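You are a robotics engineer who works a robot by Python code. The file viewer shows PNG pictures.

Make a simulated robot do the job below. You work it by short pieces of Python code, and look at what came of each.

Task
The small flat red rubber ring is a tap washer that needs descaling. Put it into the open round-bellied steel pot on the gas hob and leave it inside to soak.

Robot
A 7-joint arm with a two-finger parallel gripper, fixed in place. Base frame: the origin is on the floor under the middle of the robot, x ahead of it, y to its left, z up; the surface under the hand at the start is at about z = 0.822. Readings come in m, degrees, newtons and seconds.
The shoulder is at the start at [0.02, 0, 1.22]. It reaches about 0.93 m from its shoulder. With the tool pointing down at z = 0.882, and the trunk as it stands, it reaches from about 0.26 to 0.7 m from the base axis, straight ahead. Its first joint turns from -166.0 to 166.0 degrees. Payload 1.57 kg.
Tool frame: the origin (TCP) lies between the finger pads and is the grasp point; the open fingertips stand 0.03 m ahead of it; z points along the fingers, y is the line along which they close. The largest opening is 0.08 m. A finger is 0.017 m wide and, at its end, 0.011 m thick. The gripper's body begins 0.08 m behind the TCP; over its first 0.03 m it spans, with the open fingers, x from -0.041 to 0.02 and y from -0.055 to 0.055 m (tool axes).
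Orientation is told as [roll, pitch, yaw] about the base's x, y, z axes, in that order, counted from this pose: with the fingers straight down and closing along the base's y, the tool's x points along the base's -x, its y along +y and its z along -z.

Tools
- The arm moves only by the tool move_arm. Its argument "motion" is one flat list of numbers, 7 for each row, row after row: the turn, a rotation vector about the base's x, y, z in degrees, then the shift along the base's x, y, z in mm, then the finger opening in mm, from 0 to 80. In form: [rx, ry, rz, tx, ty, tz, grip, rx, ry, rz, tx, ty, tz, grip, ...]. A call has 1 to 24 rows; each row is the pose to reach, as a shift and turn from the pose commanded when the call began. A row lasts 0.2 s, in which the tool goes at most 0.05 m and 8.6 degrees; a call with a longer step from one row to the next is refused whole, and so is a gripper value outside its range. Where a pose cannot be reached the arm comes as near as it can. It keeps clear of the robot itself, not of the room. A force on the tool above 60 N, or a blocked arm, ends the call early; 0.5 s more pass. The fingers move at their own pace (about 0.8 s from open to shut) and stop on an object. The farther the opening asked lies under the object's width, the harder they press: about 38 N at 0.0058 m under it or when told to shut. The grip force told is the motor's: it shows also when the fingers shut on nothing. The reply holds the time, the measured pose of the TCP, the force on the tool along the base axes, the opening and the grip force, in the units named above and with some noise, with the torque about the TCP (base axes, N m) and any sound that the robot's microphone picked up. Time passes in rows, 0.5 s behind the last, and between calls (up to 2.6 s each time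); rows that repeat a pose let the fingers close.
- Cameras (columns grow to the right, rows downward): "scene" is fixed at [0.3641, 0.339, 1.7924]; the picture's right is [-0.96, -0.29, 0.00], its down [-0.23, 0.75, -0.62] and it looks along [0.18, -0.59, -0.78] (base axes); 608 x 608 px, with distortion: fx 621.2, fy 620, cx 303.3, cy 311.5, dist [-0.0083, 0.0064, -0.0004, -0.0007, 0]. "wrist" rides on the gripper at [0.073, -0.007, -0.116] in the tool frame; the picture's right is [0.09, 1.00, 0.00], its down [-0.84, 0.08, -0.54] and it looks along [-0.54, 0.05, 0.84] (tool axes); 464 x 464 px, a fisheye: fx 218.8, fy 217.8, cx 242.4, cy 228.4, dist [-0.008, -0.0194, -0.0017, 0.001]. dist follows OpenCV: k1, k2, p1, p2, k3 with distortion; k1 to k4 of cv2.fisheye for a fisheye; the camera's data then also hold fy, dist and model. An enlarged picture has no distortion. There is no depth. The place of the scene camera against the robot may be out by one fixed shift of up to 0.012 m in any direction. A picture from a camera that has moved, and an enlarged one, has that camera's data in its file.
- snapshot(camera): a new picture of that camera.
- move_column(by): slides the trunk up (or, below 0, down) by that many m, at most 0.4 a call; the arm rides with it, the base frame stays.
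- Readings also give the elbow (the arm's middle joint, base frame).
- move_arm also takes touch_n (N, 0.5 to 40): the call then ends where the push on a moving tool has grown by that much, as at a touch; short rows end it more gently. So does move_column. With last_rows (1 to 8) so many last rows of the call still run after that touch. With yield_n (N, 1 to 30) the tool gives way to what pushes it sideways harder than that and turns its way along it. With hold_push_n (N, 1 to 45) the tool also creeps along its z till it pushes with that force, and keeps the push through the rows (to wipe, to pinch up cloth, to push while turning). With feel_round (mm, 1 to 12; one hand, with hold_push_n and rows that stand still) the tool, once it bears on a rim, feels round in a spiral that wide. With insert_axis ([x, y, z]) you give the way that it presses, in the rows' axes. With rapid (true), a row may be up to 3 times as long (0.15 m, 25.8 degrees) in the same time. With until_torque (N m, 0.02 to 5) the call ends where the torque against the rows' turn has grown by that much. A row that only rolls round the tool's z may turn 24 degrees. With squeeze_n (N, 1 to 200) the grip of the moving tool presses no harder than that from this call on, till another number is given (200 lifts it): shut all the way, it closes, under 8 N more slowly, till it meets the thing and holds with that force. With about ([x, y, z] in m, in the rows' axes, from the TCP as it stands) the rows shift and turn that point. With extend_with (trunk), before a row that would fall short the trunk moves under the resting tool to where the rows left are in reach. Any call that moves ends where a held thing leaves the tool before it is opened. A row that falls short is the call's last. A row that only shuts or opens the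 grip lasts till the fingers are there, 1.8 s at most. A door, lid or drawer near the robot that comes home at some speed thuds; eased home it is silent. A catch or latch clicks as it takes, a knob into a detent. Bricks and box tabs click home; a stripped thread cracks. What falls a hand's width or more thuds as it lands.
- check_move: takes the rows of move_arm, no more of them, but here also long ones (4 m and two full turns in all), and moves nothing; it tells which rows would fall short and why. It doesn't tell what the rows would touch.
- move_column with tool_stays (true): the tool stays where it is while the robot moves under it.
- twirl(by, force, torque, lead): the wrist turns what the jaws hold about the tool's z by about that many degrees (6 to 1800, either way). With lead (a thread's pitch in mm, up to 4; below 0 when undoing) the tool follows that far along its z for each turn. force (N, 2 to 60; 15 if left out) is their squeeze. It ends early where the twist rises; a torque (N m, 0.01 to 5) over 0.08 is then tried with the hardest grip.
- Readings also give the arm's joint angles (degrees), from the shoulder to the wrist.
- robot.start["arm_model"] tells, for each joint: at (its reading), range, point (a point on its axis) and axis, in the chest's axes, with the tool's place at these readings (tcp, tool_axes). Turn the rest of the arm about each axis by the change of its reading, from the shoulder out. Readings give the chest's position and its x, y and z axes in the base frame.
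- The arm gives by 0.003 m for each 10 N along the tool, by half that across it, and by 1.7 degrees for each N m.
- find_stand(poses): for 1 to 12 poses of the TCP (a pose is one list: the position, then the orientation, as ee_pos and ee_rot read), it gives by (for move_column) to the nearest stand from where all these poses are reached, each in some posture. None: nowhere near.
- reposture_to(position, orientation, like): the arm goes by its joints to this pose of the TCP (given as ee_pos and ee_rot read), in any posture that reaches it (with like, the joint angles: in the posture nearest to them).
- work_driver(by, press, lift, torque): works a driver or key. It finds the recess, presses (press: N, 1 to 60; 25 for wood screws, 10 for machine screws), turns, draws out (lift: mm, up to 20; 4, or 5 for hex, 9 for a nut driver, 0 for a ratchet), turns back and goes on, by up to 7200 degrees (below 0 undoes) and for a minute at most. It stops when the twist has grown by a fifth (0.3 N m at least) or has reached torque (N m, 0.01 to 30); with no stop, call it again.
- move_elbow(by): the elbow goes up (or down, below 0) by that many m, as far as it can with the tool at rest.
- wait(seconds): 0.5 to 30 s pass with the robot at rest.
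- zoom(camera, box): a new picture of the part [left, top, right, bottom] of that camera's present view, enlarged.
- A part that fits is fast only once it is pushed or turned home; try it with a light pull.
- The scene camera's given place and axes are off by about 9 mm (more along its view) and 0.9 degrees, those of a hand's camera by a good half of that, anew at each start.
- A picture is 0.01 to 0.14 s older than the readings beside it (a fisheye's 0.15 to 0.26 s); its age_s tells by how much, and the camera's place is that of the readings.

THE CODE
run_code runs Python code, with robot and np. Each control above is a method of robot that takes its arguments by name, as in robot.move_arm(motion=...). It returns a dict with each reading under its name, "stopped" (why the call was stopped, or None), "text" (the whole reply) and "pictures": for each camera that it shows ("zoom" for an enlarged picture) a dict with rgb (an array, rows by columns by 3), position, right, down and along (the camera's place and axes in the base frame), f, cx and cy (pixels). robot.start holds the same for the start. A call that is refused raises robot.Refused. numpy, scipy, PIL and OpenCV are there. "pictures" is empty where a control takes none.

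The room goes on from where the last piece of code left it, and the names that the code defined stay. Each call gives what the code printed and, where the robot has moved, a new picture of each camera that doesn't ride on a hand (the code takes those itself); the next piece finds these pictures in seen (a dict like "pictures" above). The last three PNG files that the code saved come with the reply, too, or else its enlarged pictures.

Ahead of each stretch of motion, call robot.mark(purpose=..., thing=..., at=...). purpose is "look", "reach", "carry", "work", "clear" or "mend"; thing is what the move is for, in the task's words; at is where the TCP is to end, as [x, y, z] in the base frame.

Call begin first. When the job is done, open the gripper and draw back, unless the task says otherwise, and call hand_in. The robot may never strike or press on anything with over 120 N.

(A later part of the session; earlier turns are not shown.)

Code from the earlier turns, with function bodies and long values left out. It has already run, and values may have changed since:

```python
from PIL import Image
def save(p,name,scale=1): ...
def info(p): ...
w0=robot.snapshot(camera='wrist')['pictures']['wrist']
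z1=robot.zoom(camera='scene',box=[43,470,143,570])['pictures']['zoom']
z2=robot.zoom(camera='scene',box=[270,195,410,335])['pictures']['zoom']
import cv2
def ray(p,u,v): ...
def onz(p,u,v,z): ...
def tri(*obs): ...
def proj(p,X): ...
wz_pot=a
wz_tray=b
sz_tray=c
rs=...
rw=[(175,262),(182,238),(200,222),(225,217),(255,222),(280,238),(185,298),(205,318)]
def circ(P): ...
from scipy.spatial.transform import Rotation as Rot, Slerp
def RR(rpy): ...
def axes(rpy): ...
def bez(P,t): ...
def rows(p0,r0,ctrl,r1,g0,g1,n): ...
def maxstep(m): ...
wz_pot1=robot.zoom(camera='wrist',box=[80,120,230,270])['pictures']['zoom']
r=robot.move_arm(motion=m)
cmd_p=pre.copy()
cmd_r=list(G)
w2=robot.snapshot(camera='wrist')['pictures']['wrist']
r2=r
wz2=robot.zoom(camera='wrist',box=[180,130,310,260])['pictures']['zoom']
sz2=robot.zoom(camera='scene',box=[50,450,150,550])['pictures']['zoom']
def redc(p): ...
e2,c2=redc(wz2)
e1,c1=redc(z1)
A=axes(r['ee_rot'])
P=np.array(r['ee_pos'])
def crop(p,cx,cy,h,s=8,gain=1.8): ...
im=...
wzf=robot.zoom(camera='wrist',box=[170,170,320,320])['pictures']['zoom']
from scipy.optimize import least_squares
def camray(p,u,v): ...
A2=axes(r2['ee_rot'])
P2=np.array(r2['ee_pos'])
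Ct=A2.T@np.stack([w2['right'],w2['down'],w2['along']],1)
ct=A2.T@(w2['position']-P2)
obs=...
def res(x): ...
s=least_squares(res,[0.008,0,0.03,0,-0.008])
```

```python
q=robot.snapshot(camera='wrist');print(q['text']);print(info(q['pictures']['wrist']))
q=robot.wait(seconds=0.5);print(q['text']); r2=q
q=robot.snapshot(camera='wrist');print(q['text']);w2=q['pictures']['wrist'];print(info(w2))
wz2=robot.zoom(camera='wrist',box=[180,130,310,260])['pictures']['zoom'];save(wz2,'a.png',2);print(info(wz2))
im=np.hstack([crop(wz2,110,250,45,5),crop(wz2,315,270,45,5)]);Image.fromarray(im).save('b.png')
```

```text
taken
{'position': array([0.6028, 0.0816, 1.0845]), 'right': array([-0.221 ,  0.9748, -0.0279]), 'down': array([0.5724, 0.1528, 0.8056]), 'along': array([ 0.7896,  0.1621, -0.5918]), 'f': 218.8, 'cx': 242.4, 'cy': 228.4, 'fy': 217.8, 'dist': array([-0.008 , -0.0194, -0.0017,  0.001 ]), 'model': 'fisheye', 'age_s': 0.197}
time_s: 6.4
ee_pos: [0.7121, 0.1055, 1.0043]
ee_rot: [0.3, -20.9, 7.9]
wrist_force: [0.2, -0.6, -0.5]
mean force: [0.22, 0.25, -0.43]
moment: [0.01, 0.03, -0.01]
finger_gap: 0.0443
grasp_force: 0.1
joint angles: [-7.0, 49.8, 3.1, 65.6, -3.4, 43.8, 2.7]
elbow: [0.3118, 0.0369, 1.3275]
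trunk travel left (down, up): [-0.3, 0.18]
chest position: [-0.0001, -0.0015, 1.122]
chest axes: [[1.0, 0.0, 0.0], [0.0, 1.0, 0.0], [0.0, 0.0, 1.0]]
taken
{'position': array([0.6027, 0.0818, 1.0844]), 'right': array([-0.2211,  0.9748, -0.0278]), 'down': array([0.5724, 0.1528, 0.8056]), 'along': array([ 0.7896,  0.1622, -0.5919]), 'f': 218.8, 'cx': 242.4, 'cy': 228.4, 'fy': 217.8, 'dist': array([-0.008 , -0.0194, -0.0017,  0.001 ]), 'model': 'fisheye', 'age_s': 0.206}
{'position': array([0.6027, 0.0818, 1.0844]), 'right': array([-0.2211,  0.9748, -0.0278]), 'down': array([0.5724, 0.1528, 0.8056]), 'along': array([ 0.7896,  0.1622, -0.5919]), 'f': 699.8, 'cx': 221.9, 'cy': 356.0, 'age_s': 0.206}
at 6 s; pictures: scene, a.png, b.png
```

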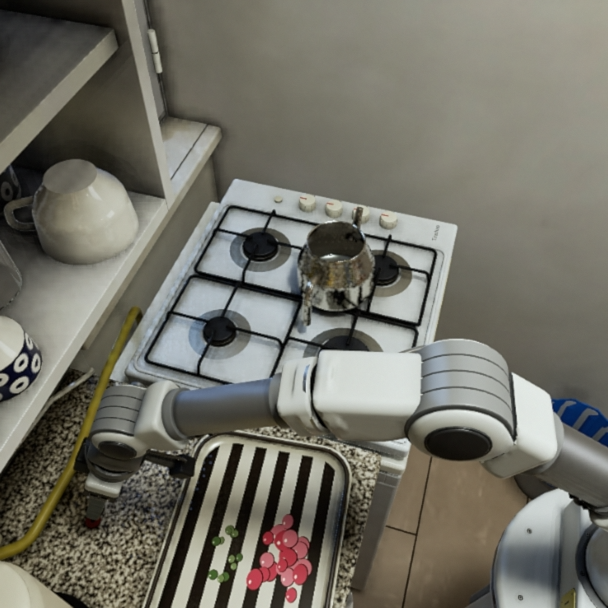

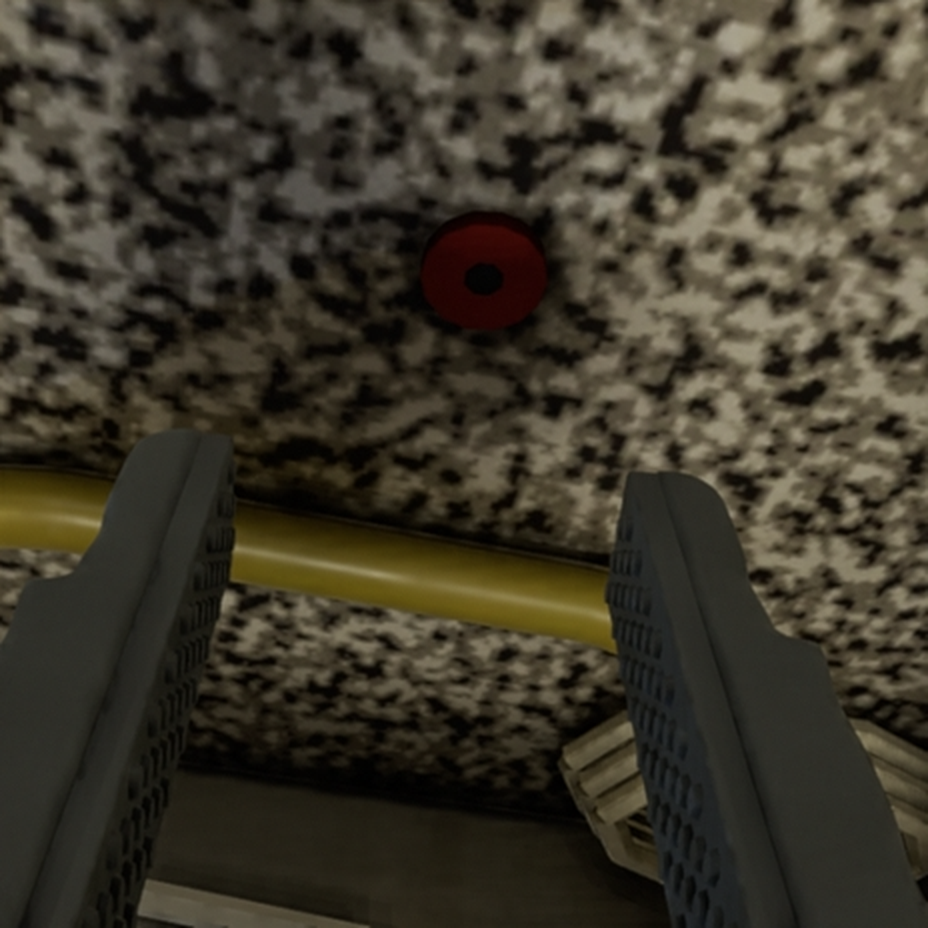

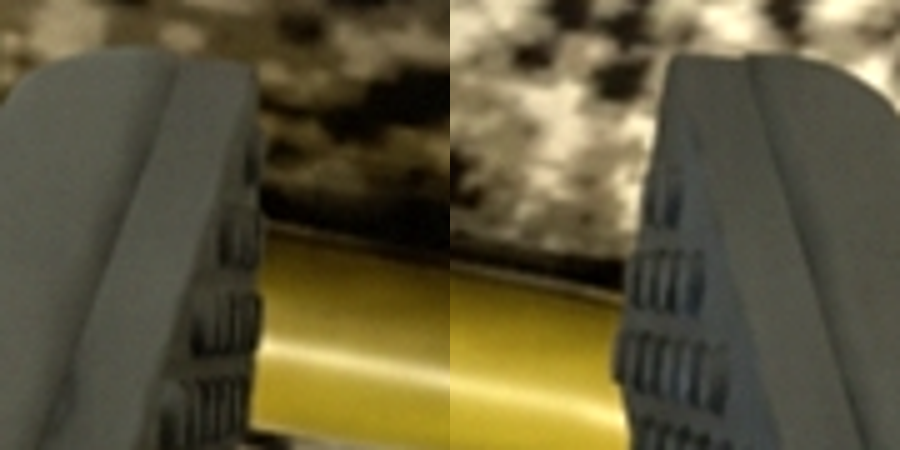

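```python
A0=axes(robot.start['ee_rot']);ct=A0.T@(w0['position']-np.array(robot.start['ee_pos']));print(ct)
obs=[(wz_pot1,368.5,245.7,-1,0.08,0),(wz_tray,79.1,210.7,1,0.08,0),(wz2,115.1,217.7,-1,0.0443,0),(wz2,313.5,235.7,1,0.0443,0),
     (wz_pot1,371.3,285.5,-1,0.08,1),(wz_tray,72.1,245.5,1,0.08,1)]
s=least_squares(res,[0.008,0,0.03,0,-0.008]);print(s.x,np.abs(s.fun).max())
s=least_squares(lambda x:res([x[0],x[1],x[2],0.0003,x[3]]),[0.008,0,0.03,-0.008]);print(s.x,np.abs(s.fun).max())
# washer top face from the hole's centre
for z in (0.86,0.865,0.87,0.875,0.88):
    print(z,onz(wz2,241.3,138.8,z),np.linalg.norm(onz(wz2,210.5,136,z)-onz(wz2,273.3,138,z)),onz(z1,303.5,305.3,z))
# wrist-only matches between the start picture and this one: ortho views
def ortho(p,z,x0,x1,y0,y1,res=0.001):
    xs=np.arange(x0,x1,res);ys=np.arange(y0,y1,res);X,Y=np.meshgrid(xs,ys,indexing='ij')
    uv=proj(p,np.c_[X.ravel(),Y.ravel(),np.full(X.size,z)]).reshape(*X.shape,2).astype(np.float32)
    return cv2.remap(p['rgb'],uv[...,0],uv[...,1],cv2.INTER_LINEAR)
wzw=robot.zoom(camera='wrist',box=[130,40,340,250])['pictures']['zoom']
im=np.hstack([ortho(p,0.872,0.58,0.9,-0.1,0.26) for p in (wz_tray,wzw,sz_tray)])
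Image.fromarray(im).resize((im.shape[1]*3//2,im.shape[0]*3//2)).save('a.png')
```

```text
[ 0.0732 -0.0074 -0.1157]
[ 0.0114 -0.0036  0.0345  0.0005 -0.0044] 0.7356487078047785
[ 0.0118 -0.0036  0.0335 -0.004 ] 0.7280432127008268
0.86 [0.764  0.1196 0.86  ] 0.02384681620569702 [0.7661 0.1102 0.86  ]
0.865 [0.7604 0.1187 0.865 ] 0.023315470033555795 [0.764  0.1114 0.865 ]
0.87 [0.7568 0.1179 0.87  ] 0.022784123861414565 [0.7618 0.1126 0.87  ]
0.875 [0.7532 0.117  0.875 ] 0.022252777689273407 [0.7597 0.1138 0.875 ]
0.88 [0.7496 0.1162 0.88  ] 0.021721431517132222 [0.7575 0.1151 0.88  ]
at 6 s; pictures: a.png
```

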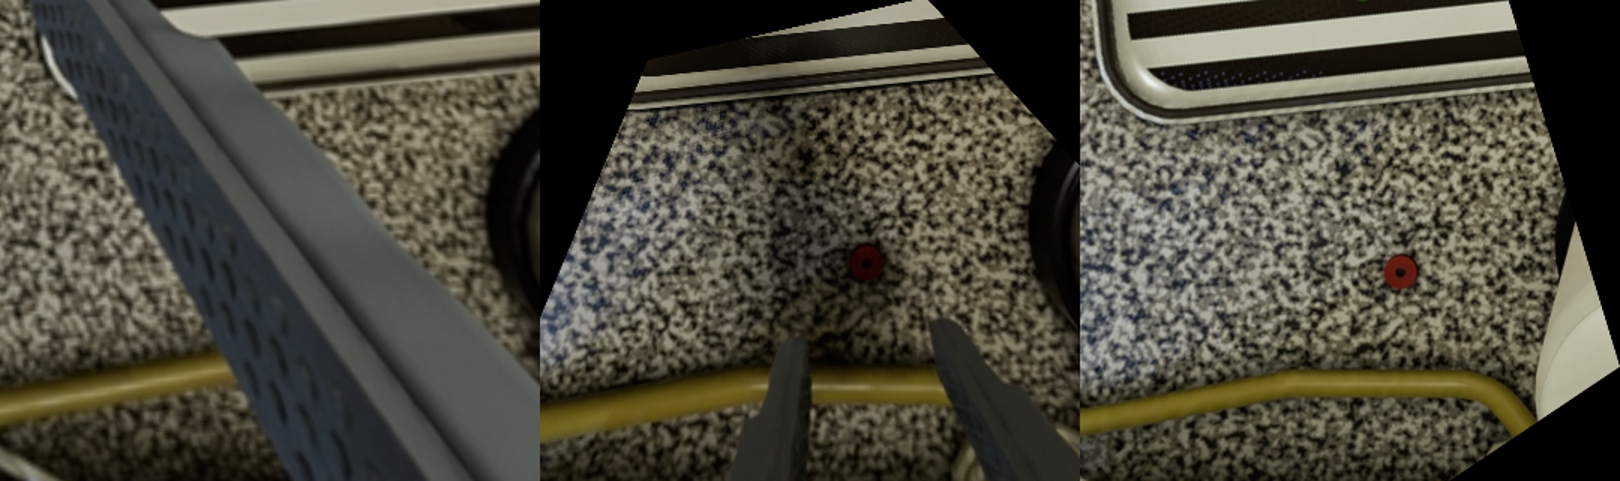

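```python
sz_hi=sz_tray
def match(pa,pb,z,x0,x1,y0,y1,h=14,sr=22,thr=0.6,res=0.001):
    ga=[cv2.cvtColor(ortho(p,z,x0,x1,y0,y1,res),cv2.COLOR_RGB2GRAY).astype(np.float32) for p in (pa,pb)]
    ga=[cv2.GaussianBlur(g,(0,0),1.2)-cv2.GaussianBlur(g,(0,0),6) for g in ga]
    out=[]
    for i in range(h+sr,ga[0].shape[0]-h-sr,20):
        for j in range(h+sr,ga[0].shape[1]-h-sr,20):
            T=ga[0][i-h:i+h+1,j-h:j+h+1]
            if T.std()<5: continue
            S=ga[1][i-h-sr:i+h+sr+1,j-h-sr:j+h+sr+1];C=cv2.matchTemplate(S,T,cv2.TM_CCOEFF_NORMED)
            a,b=np.unravel_index(C.argmax(),C.shape)
            if C[a,b]<thr or a in(0,2*sr) or b in (0,2*sr): continue
            if max(C[max(a-4,0),b],C[a,max(b-4,0)],C[min(a+4,2*sr),b],C[a,min(b+4,2*sr)])>C[a,b]-0.25: continue
            da=0.5*(C[a-1,b]-C[a+1,b])/(C[a-1,b]-2*C[a,b]+C[a+1,b]);db=0.5*(C[a,b-1]-C[a,b+1])/(C[a,b-1]-2*C[a,b]+C[a,b+1])
            Xa=np.array([x0+i*res,y0+j*res,z]);Xb=Xa+np.array([a-sr+da,b-sr+db,0])*res
            out.append((Xa,Xb,proj(pa,Xa)[0],proj(pb,Xb)[0]))
    return out
M1=match(wzw,sz_tray,0.872,0.62,0.86,-0.1,0.25);M2=match(wz_tray,wzw,0.872,0.62,0.86,-0.1,0.25,thr=0.55);M3=match(wz_tray,sz_tray,0.872,0.62,0.86,-0.1,0.25,thr=0.55)
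for M in (M1,M2,M3):
    print(len(M));print(np.array([np.r_[a[:2],(b-a)[:2]*1000] for a,b,_,_ in M])[::max(1,len(M)//14)])
```

```text
111
[[ 0.656   0.016   9.6834 -0.7469]
 [ 0.656   0.156   8.1532 -3.7376]
 [ 0.676   0.056   8.0425 -1.8231]
 [ 0.676   0.196   7.8222 -4.4119]
 [ 0.696   0.076   7.7677 -2.0974]
 [ 0.716  -0.044   7.8968 -0.1313]
 [ 0.716   0.096   7.5974 -2.3599]
 [ 0.736  -0.044   7.6734 -0.3129]
 [ 0.736   0.096   7.3713 -2.4001]
 [ 0.756  -0.044   7.5142 -0.4558]
 [ 0.756   0.096   7.3131 -2.352 ]
 [ 0.776  -0.044   7.5513 -0.6453]
 [ 0.776   0.096   7.3042 -2.3901]
 [ 0.796  -0.044   7.5642 -0.7848]
 [ 0.796   0.096   7.1503 -2.257 ]
 [ 0.816  -0.044   7.6054 -0.8392]]
53
[[ 0.656   0.096   5.8152 -0.4604]
 [ 0.656   0.156   5.9991  1.0533]
 [ 0.676  -0.044   6.9837 -3.8017]
 [ 0.676   0.156   6.3889  1.104 ]
 [ 0.696  -0.044   7.079  -3.81  ]
 [ 0.696   0.156   7.0638  1.1369]
 [ 0.716  -0.044   7.8372 -3.4872]
 [ 0.716   0.156   7.766   1.1252]
 [ 0.736  -0.064   8.4245 -3.8518]
 [ 0.736  -0.004   8.4628 -2.5001]
 [ 0.736   0.196   8.0568  2.1173]
 [ 0.756  -0.024   8.8013 -2.6216]
 [ 0.756   0.196   8.5028  2.3973]
 [ 0.776  -0.024   9.3544 -2.3579]
 [ 0.796  -0.064   9.8531 -3.0585]
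 [ 0.796  -0.004   9.6645 -1.7816]
 [ 0.816  -0.064  10.166  -2.9411]
 [ 0.816  -0.004   9.6894 -1.7202]]
56
[[ 0.656  -0.064  14.8789 -3.9349]
 [ 0.656   0.136  14.1387 -2.8058]
 [ 0.676  -0.064  14.8474 -3.8875]
 [ 0.676   0.156  14.2267 -2.5491]
 [ 0.696  -0.044  15.1448 -3.7305]
 [ 0.696   0.176  14.6098 -2.187 ]
 [ 0.716  -0.024  15.6292 -3.6369]
 [ 0.716   0.196  14.9778 -1.8956]
 [ 0.736  -0.004  15.9748 -3.4235]
 [ 0.756  -0.064  16.4061 -3.7985]
 [ 0.756   0.176  15.8389 -1.9471]
 [ 0.776  -0.024  16.9069 -3.1755]
 [ 0.796  -0.044  17.4269 -3.3322]
 [ 0.796   0.036  16.8557 -2.6684]]
at 6 s; pictures: none, as the robot has not moved
```

```python
def corr(p,x):
    q=dict(p);C=np.stack([p['right'],p['down'],p['along']],1)
    C2=C@Rot.from_rotvec(x[3:6]).as_matrix()
    q['position']=p['position']+C@x[:3];q['right'],q['down'],q['along']=C2.T;return q
def is_scene(p): return abs(p['position'][2]-1.7924)<1e-3
def fix(p,x): return corr(p,x[:6] if is_scene(p) else x[6:12])
def wray(p,cr): return p['position'],np.stack([p['right'],p['down'],p['along']],1)@cr
MM=[]
for M,pa,pb in((M1,wzw,sz_tray),(M2,wz_tray,wzw),(M3,wz_tray,sz_tray)):
    MM.append((pa,pb,np.array([camray(pa,*m[2]) for m in M]),np.array([camray(pb,*m[3]) for m in M])))
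feat=[[(z2,389,57),(wz_pot,107.5,247),(wz_pot1,117,305)],
      [(z2,36,15),(wz_pot,115,358),(wz_pot1,149,386)],
      [(z2,514,97),(wz_pot,33,136),(wz_pot1,57.5,196)],
      [(z2,162,23),(wz_pot,92,311),(wz_pot1,125,349)],
      [(sz_tray,574,581),(wz_tray,244,161)],[(sz_tray,502,550),(wz_tray,223,198)]]
featr=[[(p,camray(p,u,v)) for p,u,v in f] for f in feat]
tipr=[(camray(p,u,v),s,g,k) for p,u,v,s,g,k in obs]
def hit(p,cr,z):
    d=cr@np.stack([p['right'],p['down'],p['along']],0);return p['position']+d*((z-p['position'][2])/d[:,2])[:,None]
def tri2(L):
    A=np.zeros((3,3));b=np.zeros(3);Ms=[]
    for o,d in L:
        d=d/np.linalg.norm(d);M=np.eye(3)-np.outer(d,d);A+=M;b+=M@o;Ms.append((M,o))
    X=np.linalg.solve(A,b);return X,np.concatenate([M@(X-o) for M,o in Ms])
def R(x):
    out=[x[:3]/0.007,x[3:6]/0.01,x[6:9]/0.004,x[9:12]/0.006]
    for pa,pb,a,b in MM:
        out.append(((hit(fix(pa,x),a,x[12])-hit(fix(pb,x),b,x[12]))[:,:2]).ravel()/0.001/np.sqrt(len(a)/8))
    for f in featr: out.append(tri2([wray(fix(p,x),c) for p,c in f])[1]/0.0015)
    C2=Ct@Rot.from_rotvec(x[9:12]).as_matrix();c2=ct+Ct@x[6:9]
    for cr,s_,g,k in tipr:
        X=np.array([(1-2*k)*0.008,s_*(g/2+0.0004),0.03])-c2;out.append(np.cross(C2@cr,X)/0.001)
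    return np.concatenate(out)
sol=least_squares(R,np.r_[np.zeros(12),0.87],loss='soft_l1');X=sol.x
print(X[:3],np.degrees(X[3:6]),X[6:9],np.degrees(X[9:12]),X[12],sol.cost,np.sqrt(np.diag(np.linalg.inv(sol.jac.T@sol.jac))))
zc=X[12]
print('washer',tri((fix(wz2,X),241.3,138.8),(fix(z1,X),303.5,305.3)))
for z in (zc+0.003,zc+0.004,zc+0.005): print(onz(fix(wz2,X),241.3,138.8,z),onz(fix(z1,X),303.5,305.3,z))
for f in featr: print(tri2([wray(fix(p,X),c) for p,c in f])[0],np.abs(tri2([wray(fix(p,X),c) for p,c in f])[1]).max())
for z in (0.97,0.98,0.99,1.0):
    print(z,circ(np.array([onz(fix(z2,X),*q,z) for q in rs])),circ(np.array([onz(fix(wz_pot,X),*q,z) for q in rw])))
# side wall height of the washer
print(onz(fix(wz2,X),241.5,105,zc),onz(fix(wz2,X),241.5,110.5,zc))
```

```text
[-0.0005 -0.0028 -0.0046] [-0.2962  0.1944 -0.0974] [ 0.0032  0.0032 -0.0013] [-0.773   0.0277 -0.0967] 0.8823765928052705 6.018250836145654 [0.0044 0.0049 0.0025 0.0043 0.0044 0.0032 0.0005 0.0007 0.0017 0.0022
 0.001  0.0027 0.0016]
washer (array([0.7513, 0.1201, 0.8867]), [0.0001, 0.0001])
[0.7524 0.1203 0.8854] [0.7518 0.1198 0.8854]
[0.7516 0.1201 0.8864] [0.7513 0.12   0.8864]
[0.7509 0.1199 0.8874] [0.7509 0.1203 0.8874]
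[ 0.5129 -0.5253  1.0043] 0.0007448344628478137
[ 0.7148 -0.6402  0.8764] 0.0005352424185863966
[ 0.4686 -0.6406  0.8888] 0.0009198343155636673
[ 0.6477 -0.6399  0.8885] 0.0008065810895843951
[0.4402 0.1335 0.8875] 0.0002517577681906924
[0.4958 0.1284 0.8867] 0.00025243237297234563
0.97 (array([ 0.5397, -0.461 ]), np.float64(0.0545), np.float64(0.0007)) (array([ 0.5514, -0.44  ]), np.float64(0.0571), np.float64(0.0006))
0.98 (array([ 0.5375, -0.4513]), np.float64(0.0538), np.float64(0.0007)) (array([ 0.5461, -0.4357]), np.float64(0.0558), np.float64(0.0006))
0.99 (array([ 0.5354, -0.4417]), np.float64(0.0531), np.float64(0.0007)) (array([ 0.5407, -0.4314]), np.float64(0.0546), np.float64(0.0005))
1.0 (array([ 0.5333, -0.432 ]), np.float64(0.0525), np.float64(0.0006)) (array([ 0.5353, -0.427 ]), np.float64(0.0533), np.float64(0.0005))
[0.7414 0.1175 0.8824] [0.7434 0.118  0.8824]
at 6 s; pictures: none, as the robot has not moved
```

```python
Wc=np.array([0.7514,0.1201,zc])
def grasp_tcp(G,h,W=None):
    W=Wc if W is None else W
    A=axes(G);fw=-A[:,0].copy();fw[2]=0;fw/=np.linalg.norm(fw)
    corner=W-fw*0.0042+np.array([0,0,h])
    return corner-A@np.array([0.008,0,0.03])
for pit in (-12,-14,-16,-18,-21):
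    Gt=[0,pit,9];t=grasp_tcp(Gt,-0.003)
    mm=rows(cmd_p,cmd_r,[t],Gt,44,44,6)
    print(pit,t,robot.check_move(motion=mm)['text'])
```

```text
-12 [0.7488 0.1197 0.9104] every row is in reach
-14 [0.7478 0.1195 0.9104] every row is in reach
-16 [0.7467 0.1194 0.9104] every row is in reach
-18 [0.7456 0.1192 0.9104] every row is in reach
-21 [0.744  0.1189 0.9103] every row is in reach
at 6 s; pictures: scene
```

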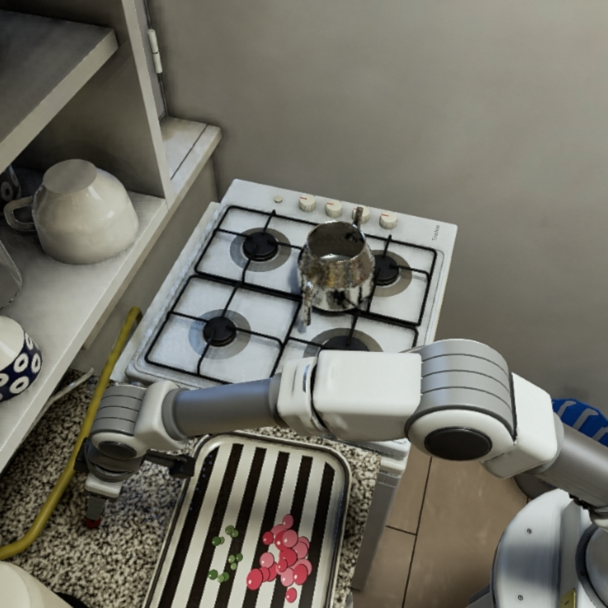

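```python
G=[0,-15,9]
t=grasp_tcp(G,0.016);tf=grasp_tcp(G,0.0)
robot.mark(purpose='reach',thing='red rubber tap washer',at=[float(x) for x in tf])
m=rows(cmd_p,cmd_r,[t+np.array([-0.004,0,0.035]),t],G,36,36,6);print(maxstep(m))
r3=robot.move_arm(motion=m);print(r3['text']);cmd_p=t.copy();cmd_r=list(G);print(t)
w3=robot.snapshot(camera='wrist')['pictures']['wrist']
wz3=robot.zoom(camera='wrist',box=[185,130,295,240])['pictures']['zoom'];save(wz3,'a.png',2);print(info(wz3))
sz3=robot.zoom(camera='scene',box=[43,470,143,570])['pictures']['zoom'];save(sz3,'b.png')
print(proj(fix(wz3,X),Wc+[0,0,0.004])*2)
```

```text
(np.float64(18.612098695309296), np.float64(1.306651366876186))
time_s: 8.1
ee_pos: [0.7474, 0.1187, 0.9308]
ee_rot: [0.1, -14.9, 9.1]
wrist_force: [-0.3, 0.2, 0.2]
moment: [0.01, -0.02, 0.0]
finger_gap: 0.0363
grasp_force: 0.0
joint angles: [-8.1, 67.9, 3.3, 41.2, -3.6, 56.1, 1.5]
elbow: [0.3645, 0.0498, 1.2264]
joints allow a turn about the tool's z of: [180.0, -190.0]
trunk travel left (down, up): [-0.3, 0.18]
chest position: [-0.0002, -0.0015, 1.122]
chest axes: [[1.0, 0.0, 0.0001], [0.0, 1.0, 0.0], [-0.0001, 0.0, 1.0]]
[0.7472 0.1194 0.9294]
{'position': array([0.649 , 0.0946, 1.0231]), 'right': array([-0.2445,  0.9694, -0.0222]), 'down': array([0.6501, 0.1809, 0.738 ]), 'along': array([ 0.7194,  0.1661, -0.6744]), 'f': 835.7, 'cx': 242.4, 'cy': 418.0, 'age_s': 0.207}
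[[479.7553 491.1846]]
at 8 s; pictures: scene, a.png, b.png
```

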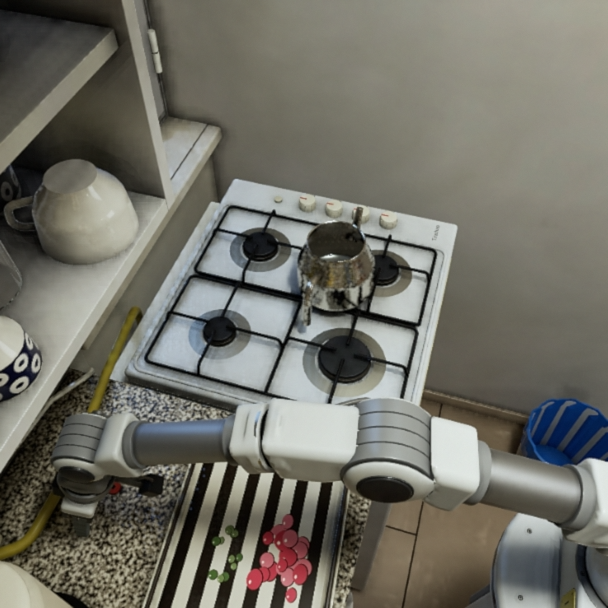

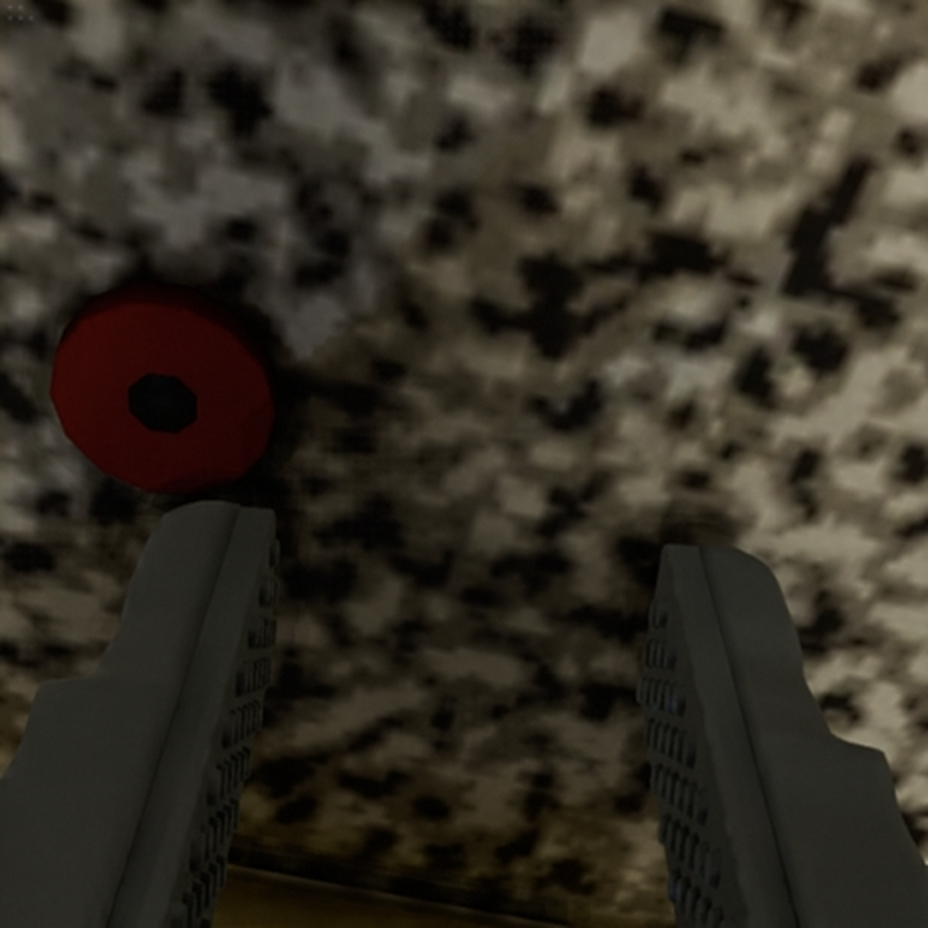

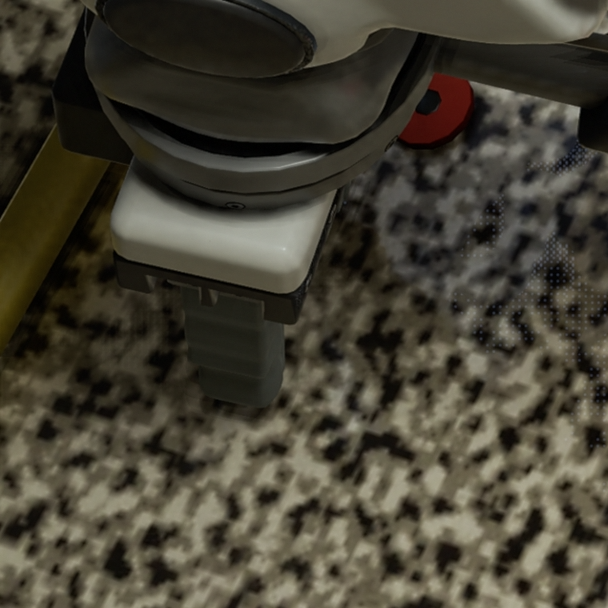

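```python
print('wrist',onz(fix(wz3,X),81,201,zc+0.004),'scene',onz(fix(sz3,X),428,100,zc+0.004))
q=robot.wait(seconds=0.5);print(q['text']);r3=q
w4=robot.snapshot(camera='wrist')['pictures']['wrist'];save(w4,'a.png',2)
sz4=robot.zoom(camera='scene',box=[43,400,213,570])['pictures']['zoom'];save(sz4,'b.png',1.5)
wz4=robot.zoom(camera='wrist',box=[110,90,310,290])['pictures']['zoom'];save(wz4,'c.png',2)
```

```text
wrist [0.7492 0.0874 0.8864] scene [0.7468 0.0643 0.8864]
time_s: 8.6
ee_pos: [0.7472, 0.1191, 0.9308]
ee_rot: [0.0, -15.0, 9.1]
wrist_force: [0.5, 0.4, -0.2]
mean force: [-0.27, 0.22, 0.17]
moment: [-0.01, 0.0, 0.0]
finger_gap: 0.0363
grasp_force: 0.1
joint angles: [-8.2, 67.8, 3.3, 41.3, -3.6, 56.0, 1.6]
elbow: [0.3616, 0.0525, 1.225]
trunk travel left (down, up): [-0.3, 0.18]
chest position: [-0.0001, -0.0015, 1.122]
chest axes: [[1.0, 0.0, 0.0], [0.0, 1.0, 0.0], [0.0, 0.0, 1.0]]
at 9 s; pictures: scene, a.png, b.png, c.png
```

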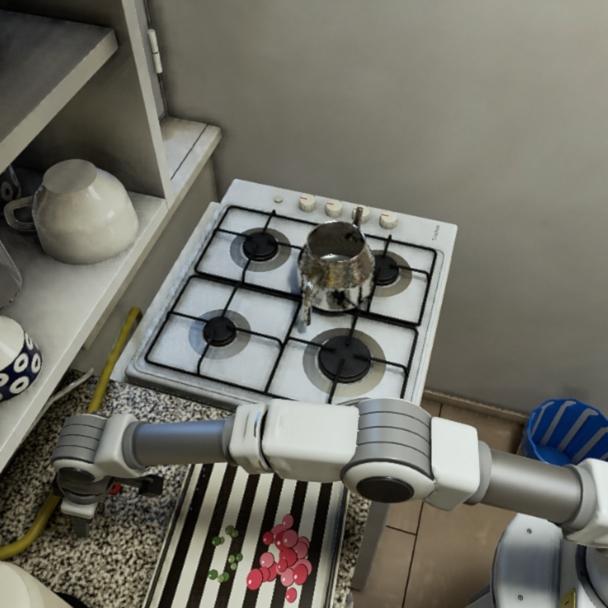

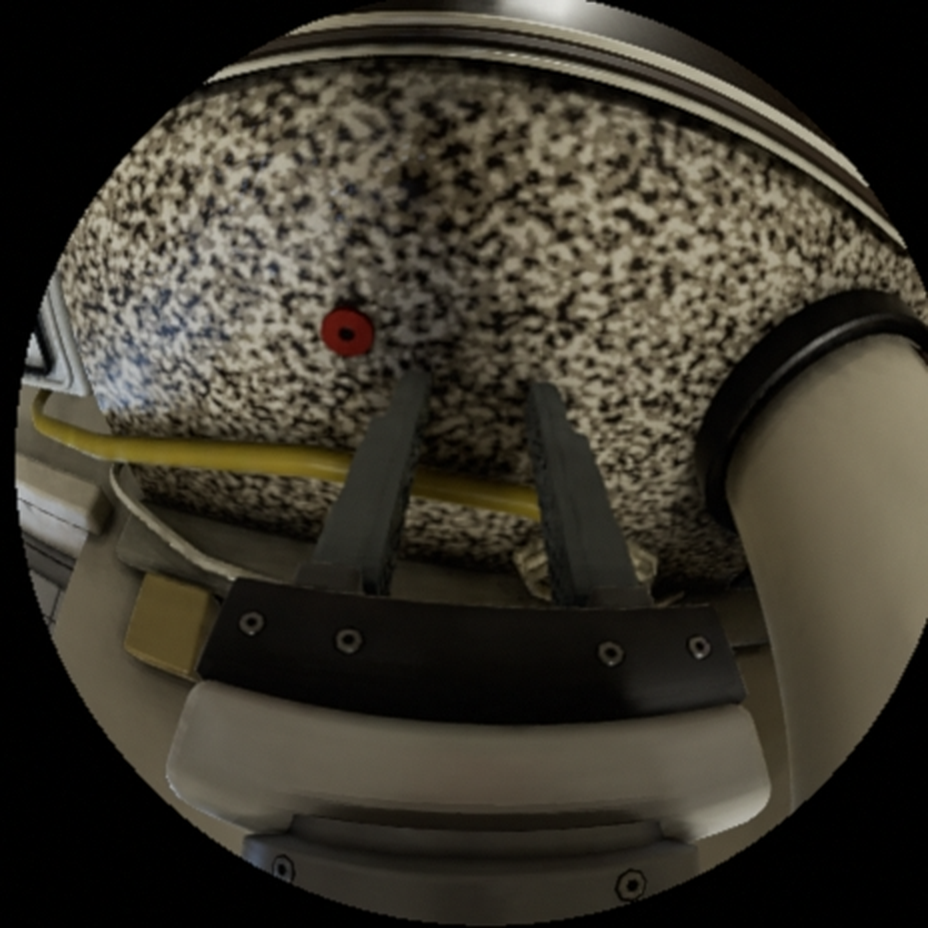

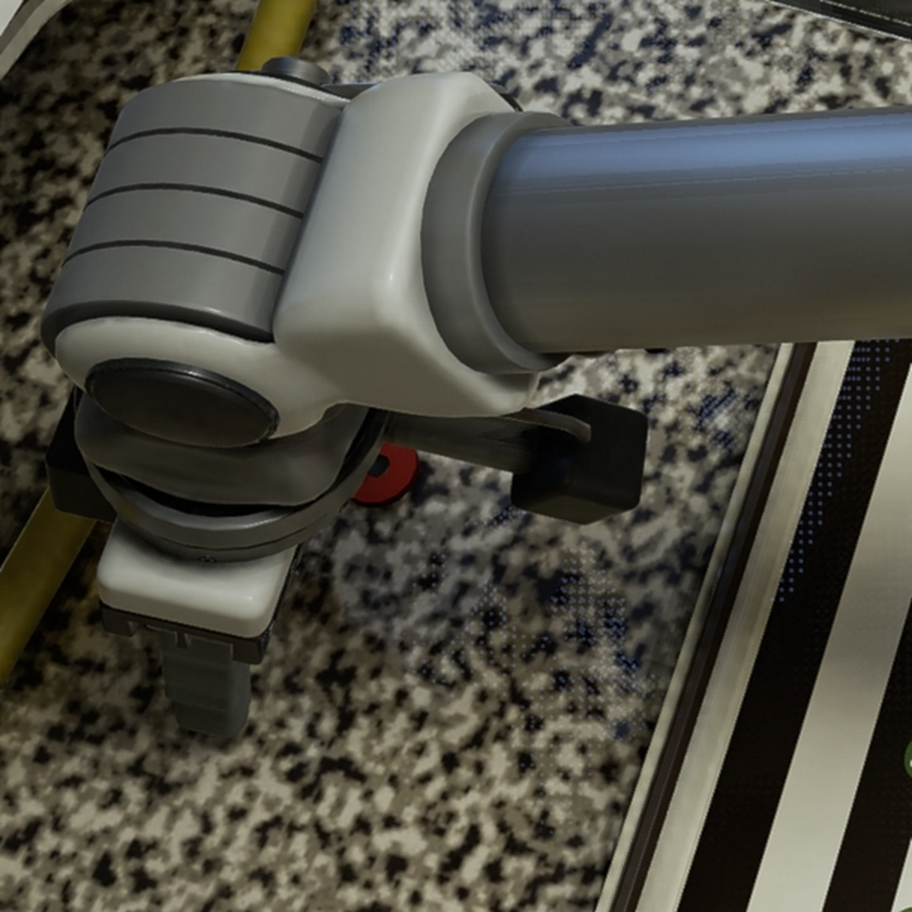

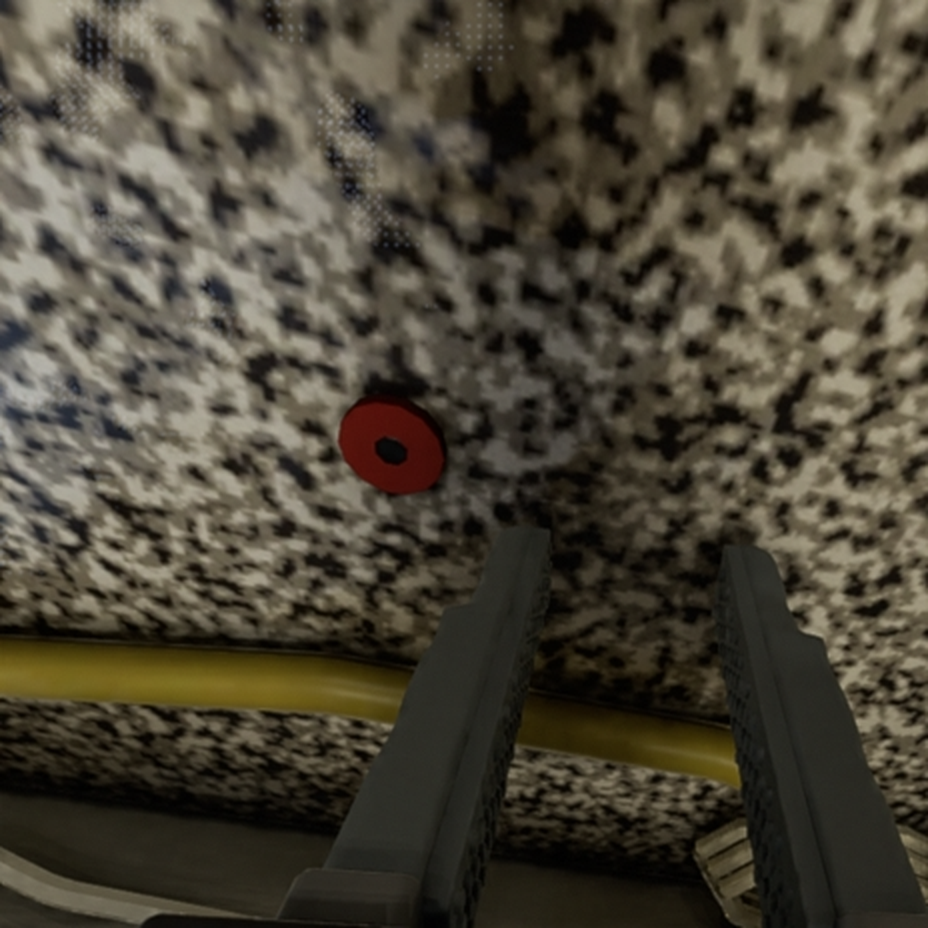

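```python
print('wrist',onz(fix(wz4,X),195.5,224.8,zc+0.004),'scene',onz(fix(sz4,X),376/1.5,465/1.5,zc+0.004),tri((fix(wz4,X),195.5,224.8),(fix(sz4,X),376/1.5,465/1.5)))
M4=match(wzw,wz4,0.882,0.64,0.83,-0.03,0.2,sr=10);print(len(M4))
MM.append((wzw,wz4,np.array([camray(wzw,*m[2]) for m in M4]),np.array([camray(wz4,*m[3]) for m in M4])))
M5=match(wz4,sz_tray,0.882,0.64,0.83,-0.03,0.2,sr=18);print(len(M5))
MM.append((wz4,sz_tray,np.array([camray(wz4,*m[2]) for m in M5]),np.array([camray(sz_tray,*m[3]) for m in M5])))
sol=least_squares(R,X,loss='soft_l1');X=sol.x;zc=X[12]
print(X[:3],np.degrees(X[3:6]),X[6:9],np.degrees(X[9:12]),X[12],sol.cost)
Wn=onz(fix(wz4,X),195.5,224.8,zc+0.004);print(Wn,onz(fix(sz4,X),376/1.5,465/1.5,zc+0.004))
print('camera-implied TCP',wz4['position']-axes(r3['ee_rot'])@ct,cmd_p,r3['ee_pos'])
```

```text
wrist [0.7485 0.0648 0.8864] scene [0.7472 0.0649 0.8864] (array([0.7457, 0.0659, 0.8902]), [0.0002, 0.0002])
58
52
[ 0.0002 -0.0021 -0.0017] [-0.3145 -0.06   -0.0944] [0.0032 0.0018 0.0031] [-1.0742  0.028  -0.2182] 0.8797913093894815 12.92257648377342
[0.7509 0.0656 0.8838] [0.751  0.0655 0.8838]
camera-implied TCP [0.7468 0.1184 0.931 ] [0.7472 0.1194 0.9294] [0.7472, 0.1191, 0.9308]
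at 9 s; pictures: none, as the robot has not moved
```

```python
Wc=np.array([0.7503,0.0654,0.8805]);off=np.array([0.0004,0.0008,-0.0015])
G=[0,-15,6]
t=grasp_tcp(G,0.012)+off;tf=grasp_tcp(G,0)
robot.mark(purpose='mend',thing='red rubber tap washer',at=[float(x) for x in tf])
m=rows(cmd_p,cmd_r,[t+np.array([0,0.006,0.007]),t],G,36,36,4);print(maxstep(m))
r5=robot.move_arm(motion=m);print(r5['text']);cmd_p=t.copy();cmd_r=list(G);print(t)
wz5=robot.zoom(camera='wrist',box=[185,130,295,240])['pictures']['zoom'];save(wz5,'a.png',2)
print(proj(fix(wz5,X),Wc+[0,0,0.004])*2)
```

```text
(np.float64(20.788839120253964), np.float64(0.9328125000000002))
time_s: 9.8
ee_pos: [0.7461, 0.0633, 0.9209]
ee_rot: [0.2, -15.1, 6.1]
wrist_force: [0.9, 0.9, 0.2]
moment: [-0.03, -0.01, 0.0]
finger_gap: 0.0363
grasp_force: 0.1
joint angles: [-3.7, 66.2, 3.1, 45.9, -2.9, 52.9, -0.1]
elbow: [0.3612, 0.0255, 1.2356]
joints allow a turn about the tool's z of: [190.0, -190.0]
trunk travel left (down, up): [-0.3, 0.18]
chest position: [-0.0001, -0.0016, 1.122]
chest axes: [[1.0, 0.0, 0.0], [0.0, 1.0, 0.0001], [0.0, -0.0001, 1.0]]
[0.7465 0.0658 0.922 ]
[[484.2419 519.6696]]
at 10 s; pictures: scene, a.png
```

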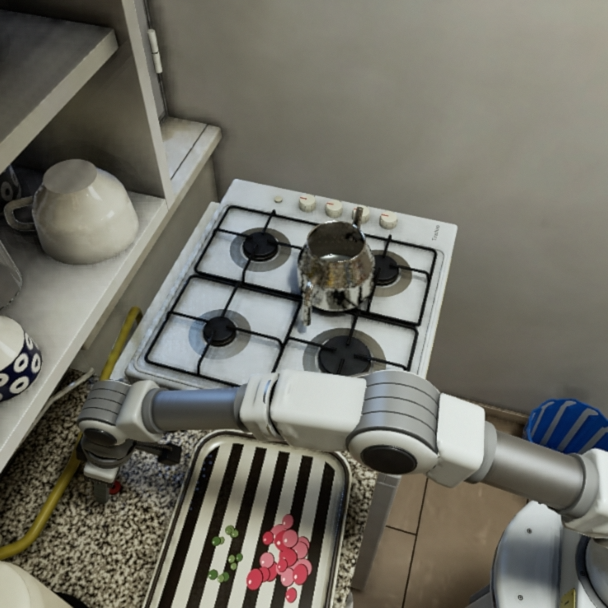

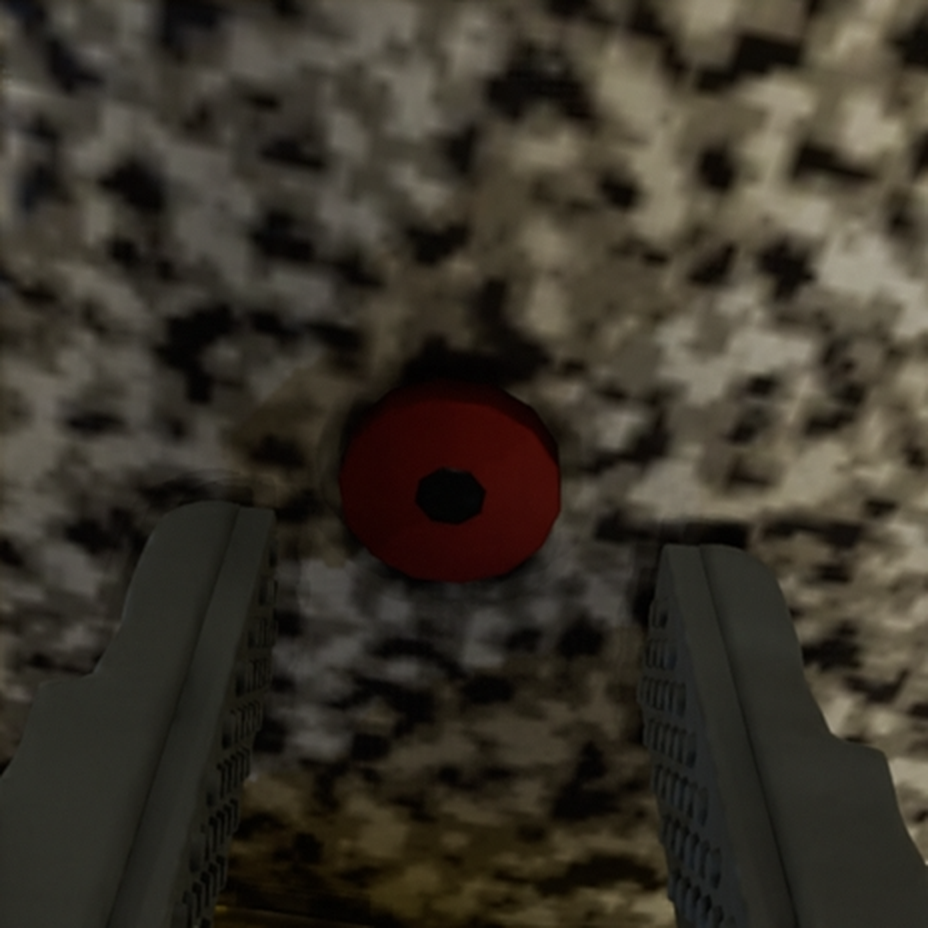

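```python
robot.mark(purpose='reach',thing='red rubber tap washer',at=[float(x) for x in tf])
dz=[3,6,8,9.5,10.7,11.9,13.1,14.3,15.5,16.7]
m=[]
for d in dz: m+=[0,0,0,0,0,-d,36]
r6=robot.move_arm(motion=m,touch_n=2.5);print(r6['text'],r6['stopped'])
wz6=robot.zoom(camera='wrist',box=[185,140,295,250])['pictures']['zoom']
Image.fromarray(np.clip(wz6['rgb']*1.8,0,255).astype(np.uint8)).resize((928,928),Image.LANCZOS).save('a.png')
print(proj(fix(wz6,X),Wc+[0,0,0.004])*2)
```

```text
time_s: 11.2
ee_pos: [0.7473, 0.0642, 0.9159]
ee_rot: [0.0, -14.9, 6.3]
wrist_force: [-0.9, 1.4, 0.9]
moment: [-0.04, 0.04, -0.03]
finger_gap: 0.0363
grasp_force: 0.0
joint angles: [-3.9, 66.9, 3.0, 45.6, -3.0, 52.6, 0.0]
elbow: [0.363, 0.0237, 1.231]
joints allow a turn about the tool's z of: [190.0, -190.0]
trunk travel left (down, up): [-0.302, 0.178]
chest position: [-0.0002, -0.0015, 1.1219]
chest axes: [[1.0, 0.0, 0.0001], [0.0, 1.0, 0.0], [-0.0001, 0.0, 1.0]]
stopped in row 5: the force on the tool changed by as much as was asked; the commanded pose now lies on the row's line, as far along as the tool got stopped in row 5: the force on the tool changed by as much as was asked; the commanded pose now lies on the row's line, as far along as the tool got
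[[465.8892 457.1427]]
at 11 s; pictures: scene, a.png
```

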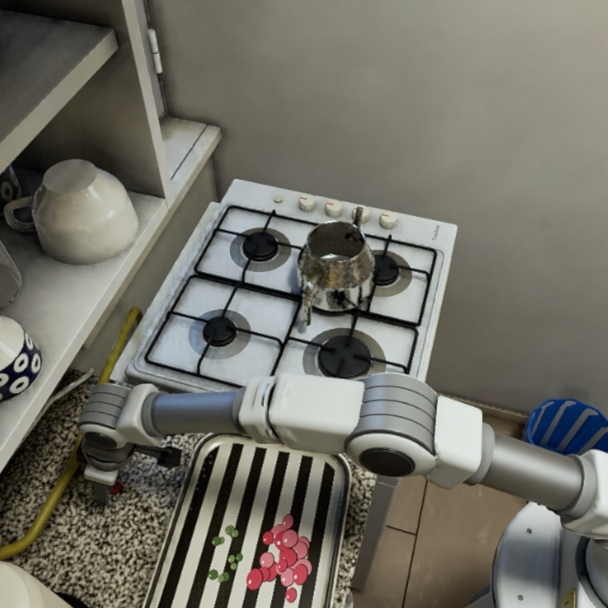

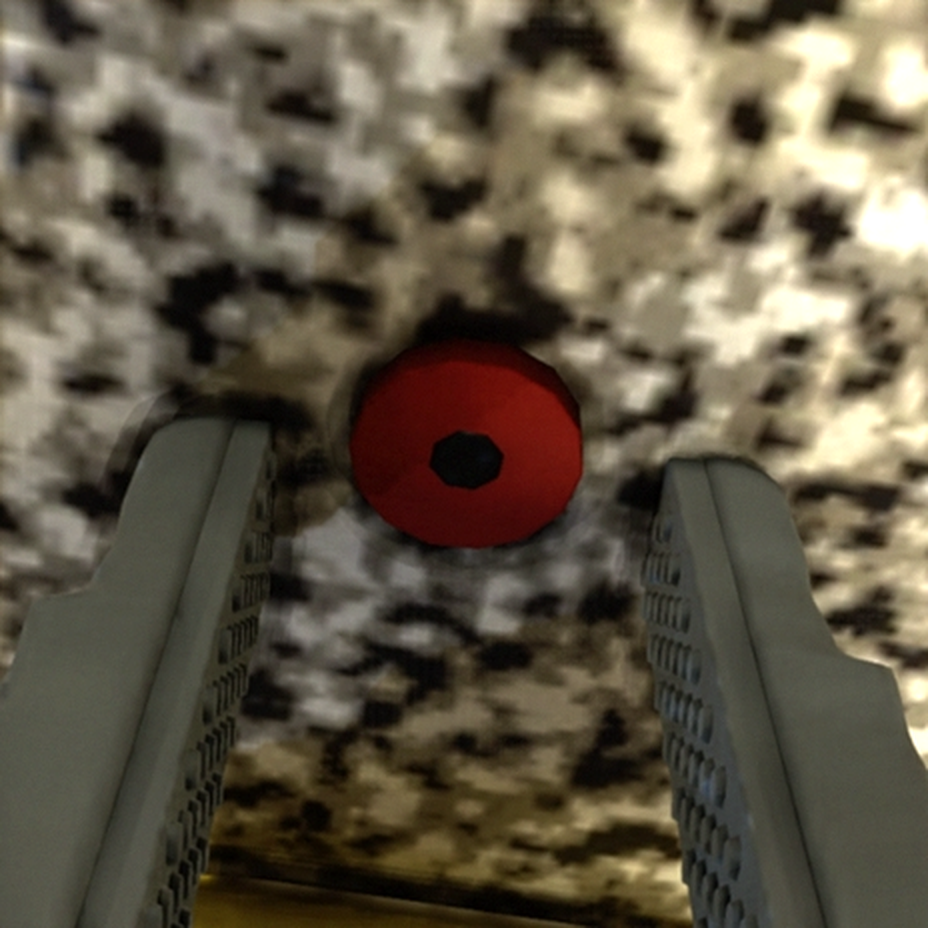

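```python
wz6w=robot.zoom(camera='wrist',box=[110,60,350,300])['pictures']['zoom']
sz6=robot.zoom(camera='scene',box=[75,455,140,520])['pictures']['zoom']
Image.fromarray(np.clip(sz6['rgb']*1.8,0,255).astype(np.uint8)).resize((912,912),Image.LANCZOS).save('a.png')
M6=match(wz6w,sz_tray,0.882,0.64,0.83,-0.06,0.17,sr=18);M7=match(wz6w,wzw,0.882,0.64,0.83,-0.06,0.17,sr=10);M8=match(wz6w,wz4,0.882,0.64,0.83,-0.06,0.17,sr=10);print(len(M6),len(M7),len(M8))
# scale-only test: depth of the counter under this view from the speckle's size, against each other view
def sim(Aa,Bb):
    Aa=Aa[:,:2];Bb=Bb[:,:2];a=Aa-Aa.mean(0);b=Bb-Bb.mean(0)
    za=a[:,0]+1j*a[:,1];zb=b[:,0]+1j*b[:,1];k=(np.conj(za)*zb).sum()/(abs(za)**2).sum()
    return abs(k),np.degrees(np.angle(k)),(Bb.mean(0)-Aa.mean(0))*1000,np.abs(zb-k*za).std()*1000
for M,pb,n in((M6,sz_tray,'scene'),(M7,wzw,'w2'),(M8,wz4,'w4')):
    a=np.array([camray(wz6w,*m[2]) for m in M]);b=np.array([camray(pb,*m[3]) for m in M])
    for z in (0.878,0.881,0.884): print(n,z,sim(hit(fix(wz6w,X),a,z),hit(fix(pb,X),b,z)))
print('camera-implied TCP',wz6['position']-axes(r6['ee_rot'])@ct)
f6=fix(wz6,X)
for z in (0.882,0.8845,0.887,0.889): print(z,onz(f6,233,229.5,z),np.linalg.norm(onz(f6,175,222,z)-onz(f6,291.5,232,z)), onz(f6,136,211.5,z),onz(f6,333.5,229.5,z))
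print(onz(f6,233,169,0.8805),onz(f6,233,181,0.8845))
```

```text
52 64 43
scene 0.878 (np.float64(0.9955326448749757), np.float64(-0.17022095425504724), array([-0.8998, -0.5351]), np.float64(0.1032135181777066))
scene 0.881 (np.float64(1.0157641800365191), np.float64(-0.17022095425503492), array([-0.1869,  0.4119]), np.float64(0.10287587379025141))
scene 0.884 (np.float64(1.036976741614661), np.float64(-0.17022095425503986), array([0.526 , 1.3589]), np.float64(0.10253822940275602))
w2 0.878 (np.float64(0.9997984665529408), np.float64(-0.1464438185131568), array([-0.6595, -0.217 ]), np.float64(0.11159424938159497))
w2 0.881 (np.float64(1.0085517785431029), np.float64(-0.14644381851316057), array([-0.5949,  0.333 ]), np.float64(0.10996819980848944))
w2 0.884 (np.float64(1.0177295383186906), np.float64(-0.14644381851315763), array([-0.5302,  0.8831]), np.float64(0.108342150235386))
w4 0.878 (np.float64(1.0140113977300753), np.float64(-0.13427456484159536), array([-0.2879, -0.2277]), np.float64(1.157682312292967))
w4 0.881 (np.float64(1.0165297687322201), np.float64(-0.1342745648415973), array([-0.0707,  0.8492]), np.float64(1.1337211006685972))
w4 0.884 (np.float64(1.0191702554542121), np.float64(-0.13427456484158454), array([0.1465, 1.9261]), np.float64(1.1097598890442952))
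camera-implied TCP [0.7481 0.0649 0.9156]
0.882 [0.7525 0.0657 0.882 ] 0.02190384250856629 [0.7523 0.0474 0.882 ] [0.7484 0.0841 0.882 ]
0.8845 [0.7505 0.0654 0.8845] 0.021468333226709296 [0.7503 0.0475 0.8845] [0.7465 0.0834 0.8845]
0.887 [0.7485 0.0651 0.887 ] 0.02103282394485228 [0.7483 0.0475 0.887 ] [0.7445 0.0828 0.887 ]
0.889 [0.7469 0.0649 0.889 ] 0.020684416519366672 [0.7467 0.0476 0.889 ] [0.743  0.0822 0.889 ]
[0.7403 0.0633 0.8805] [0.74   0.0634 0.8845]
at 11 s; pictures: a.png
```

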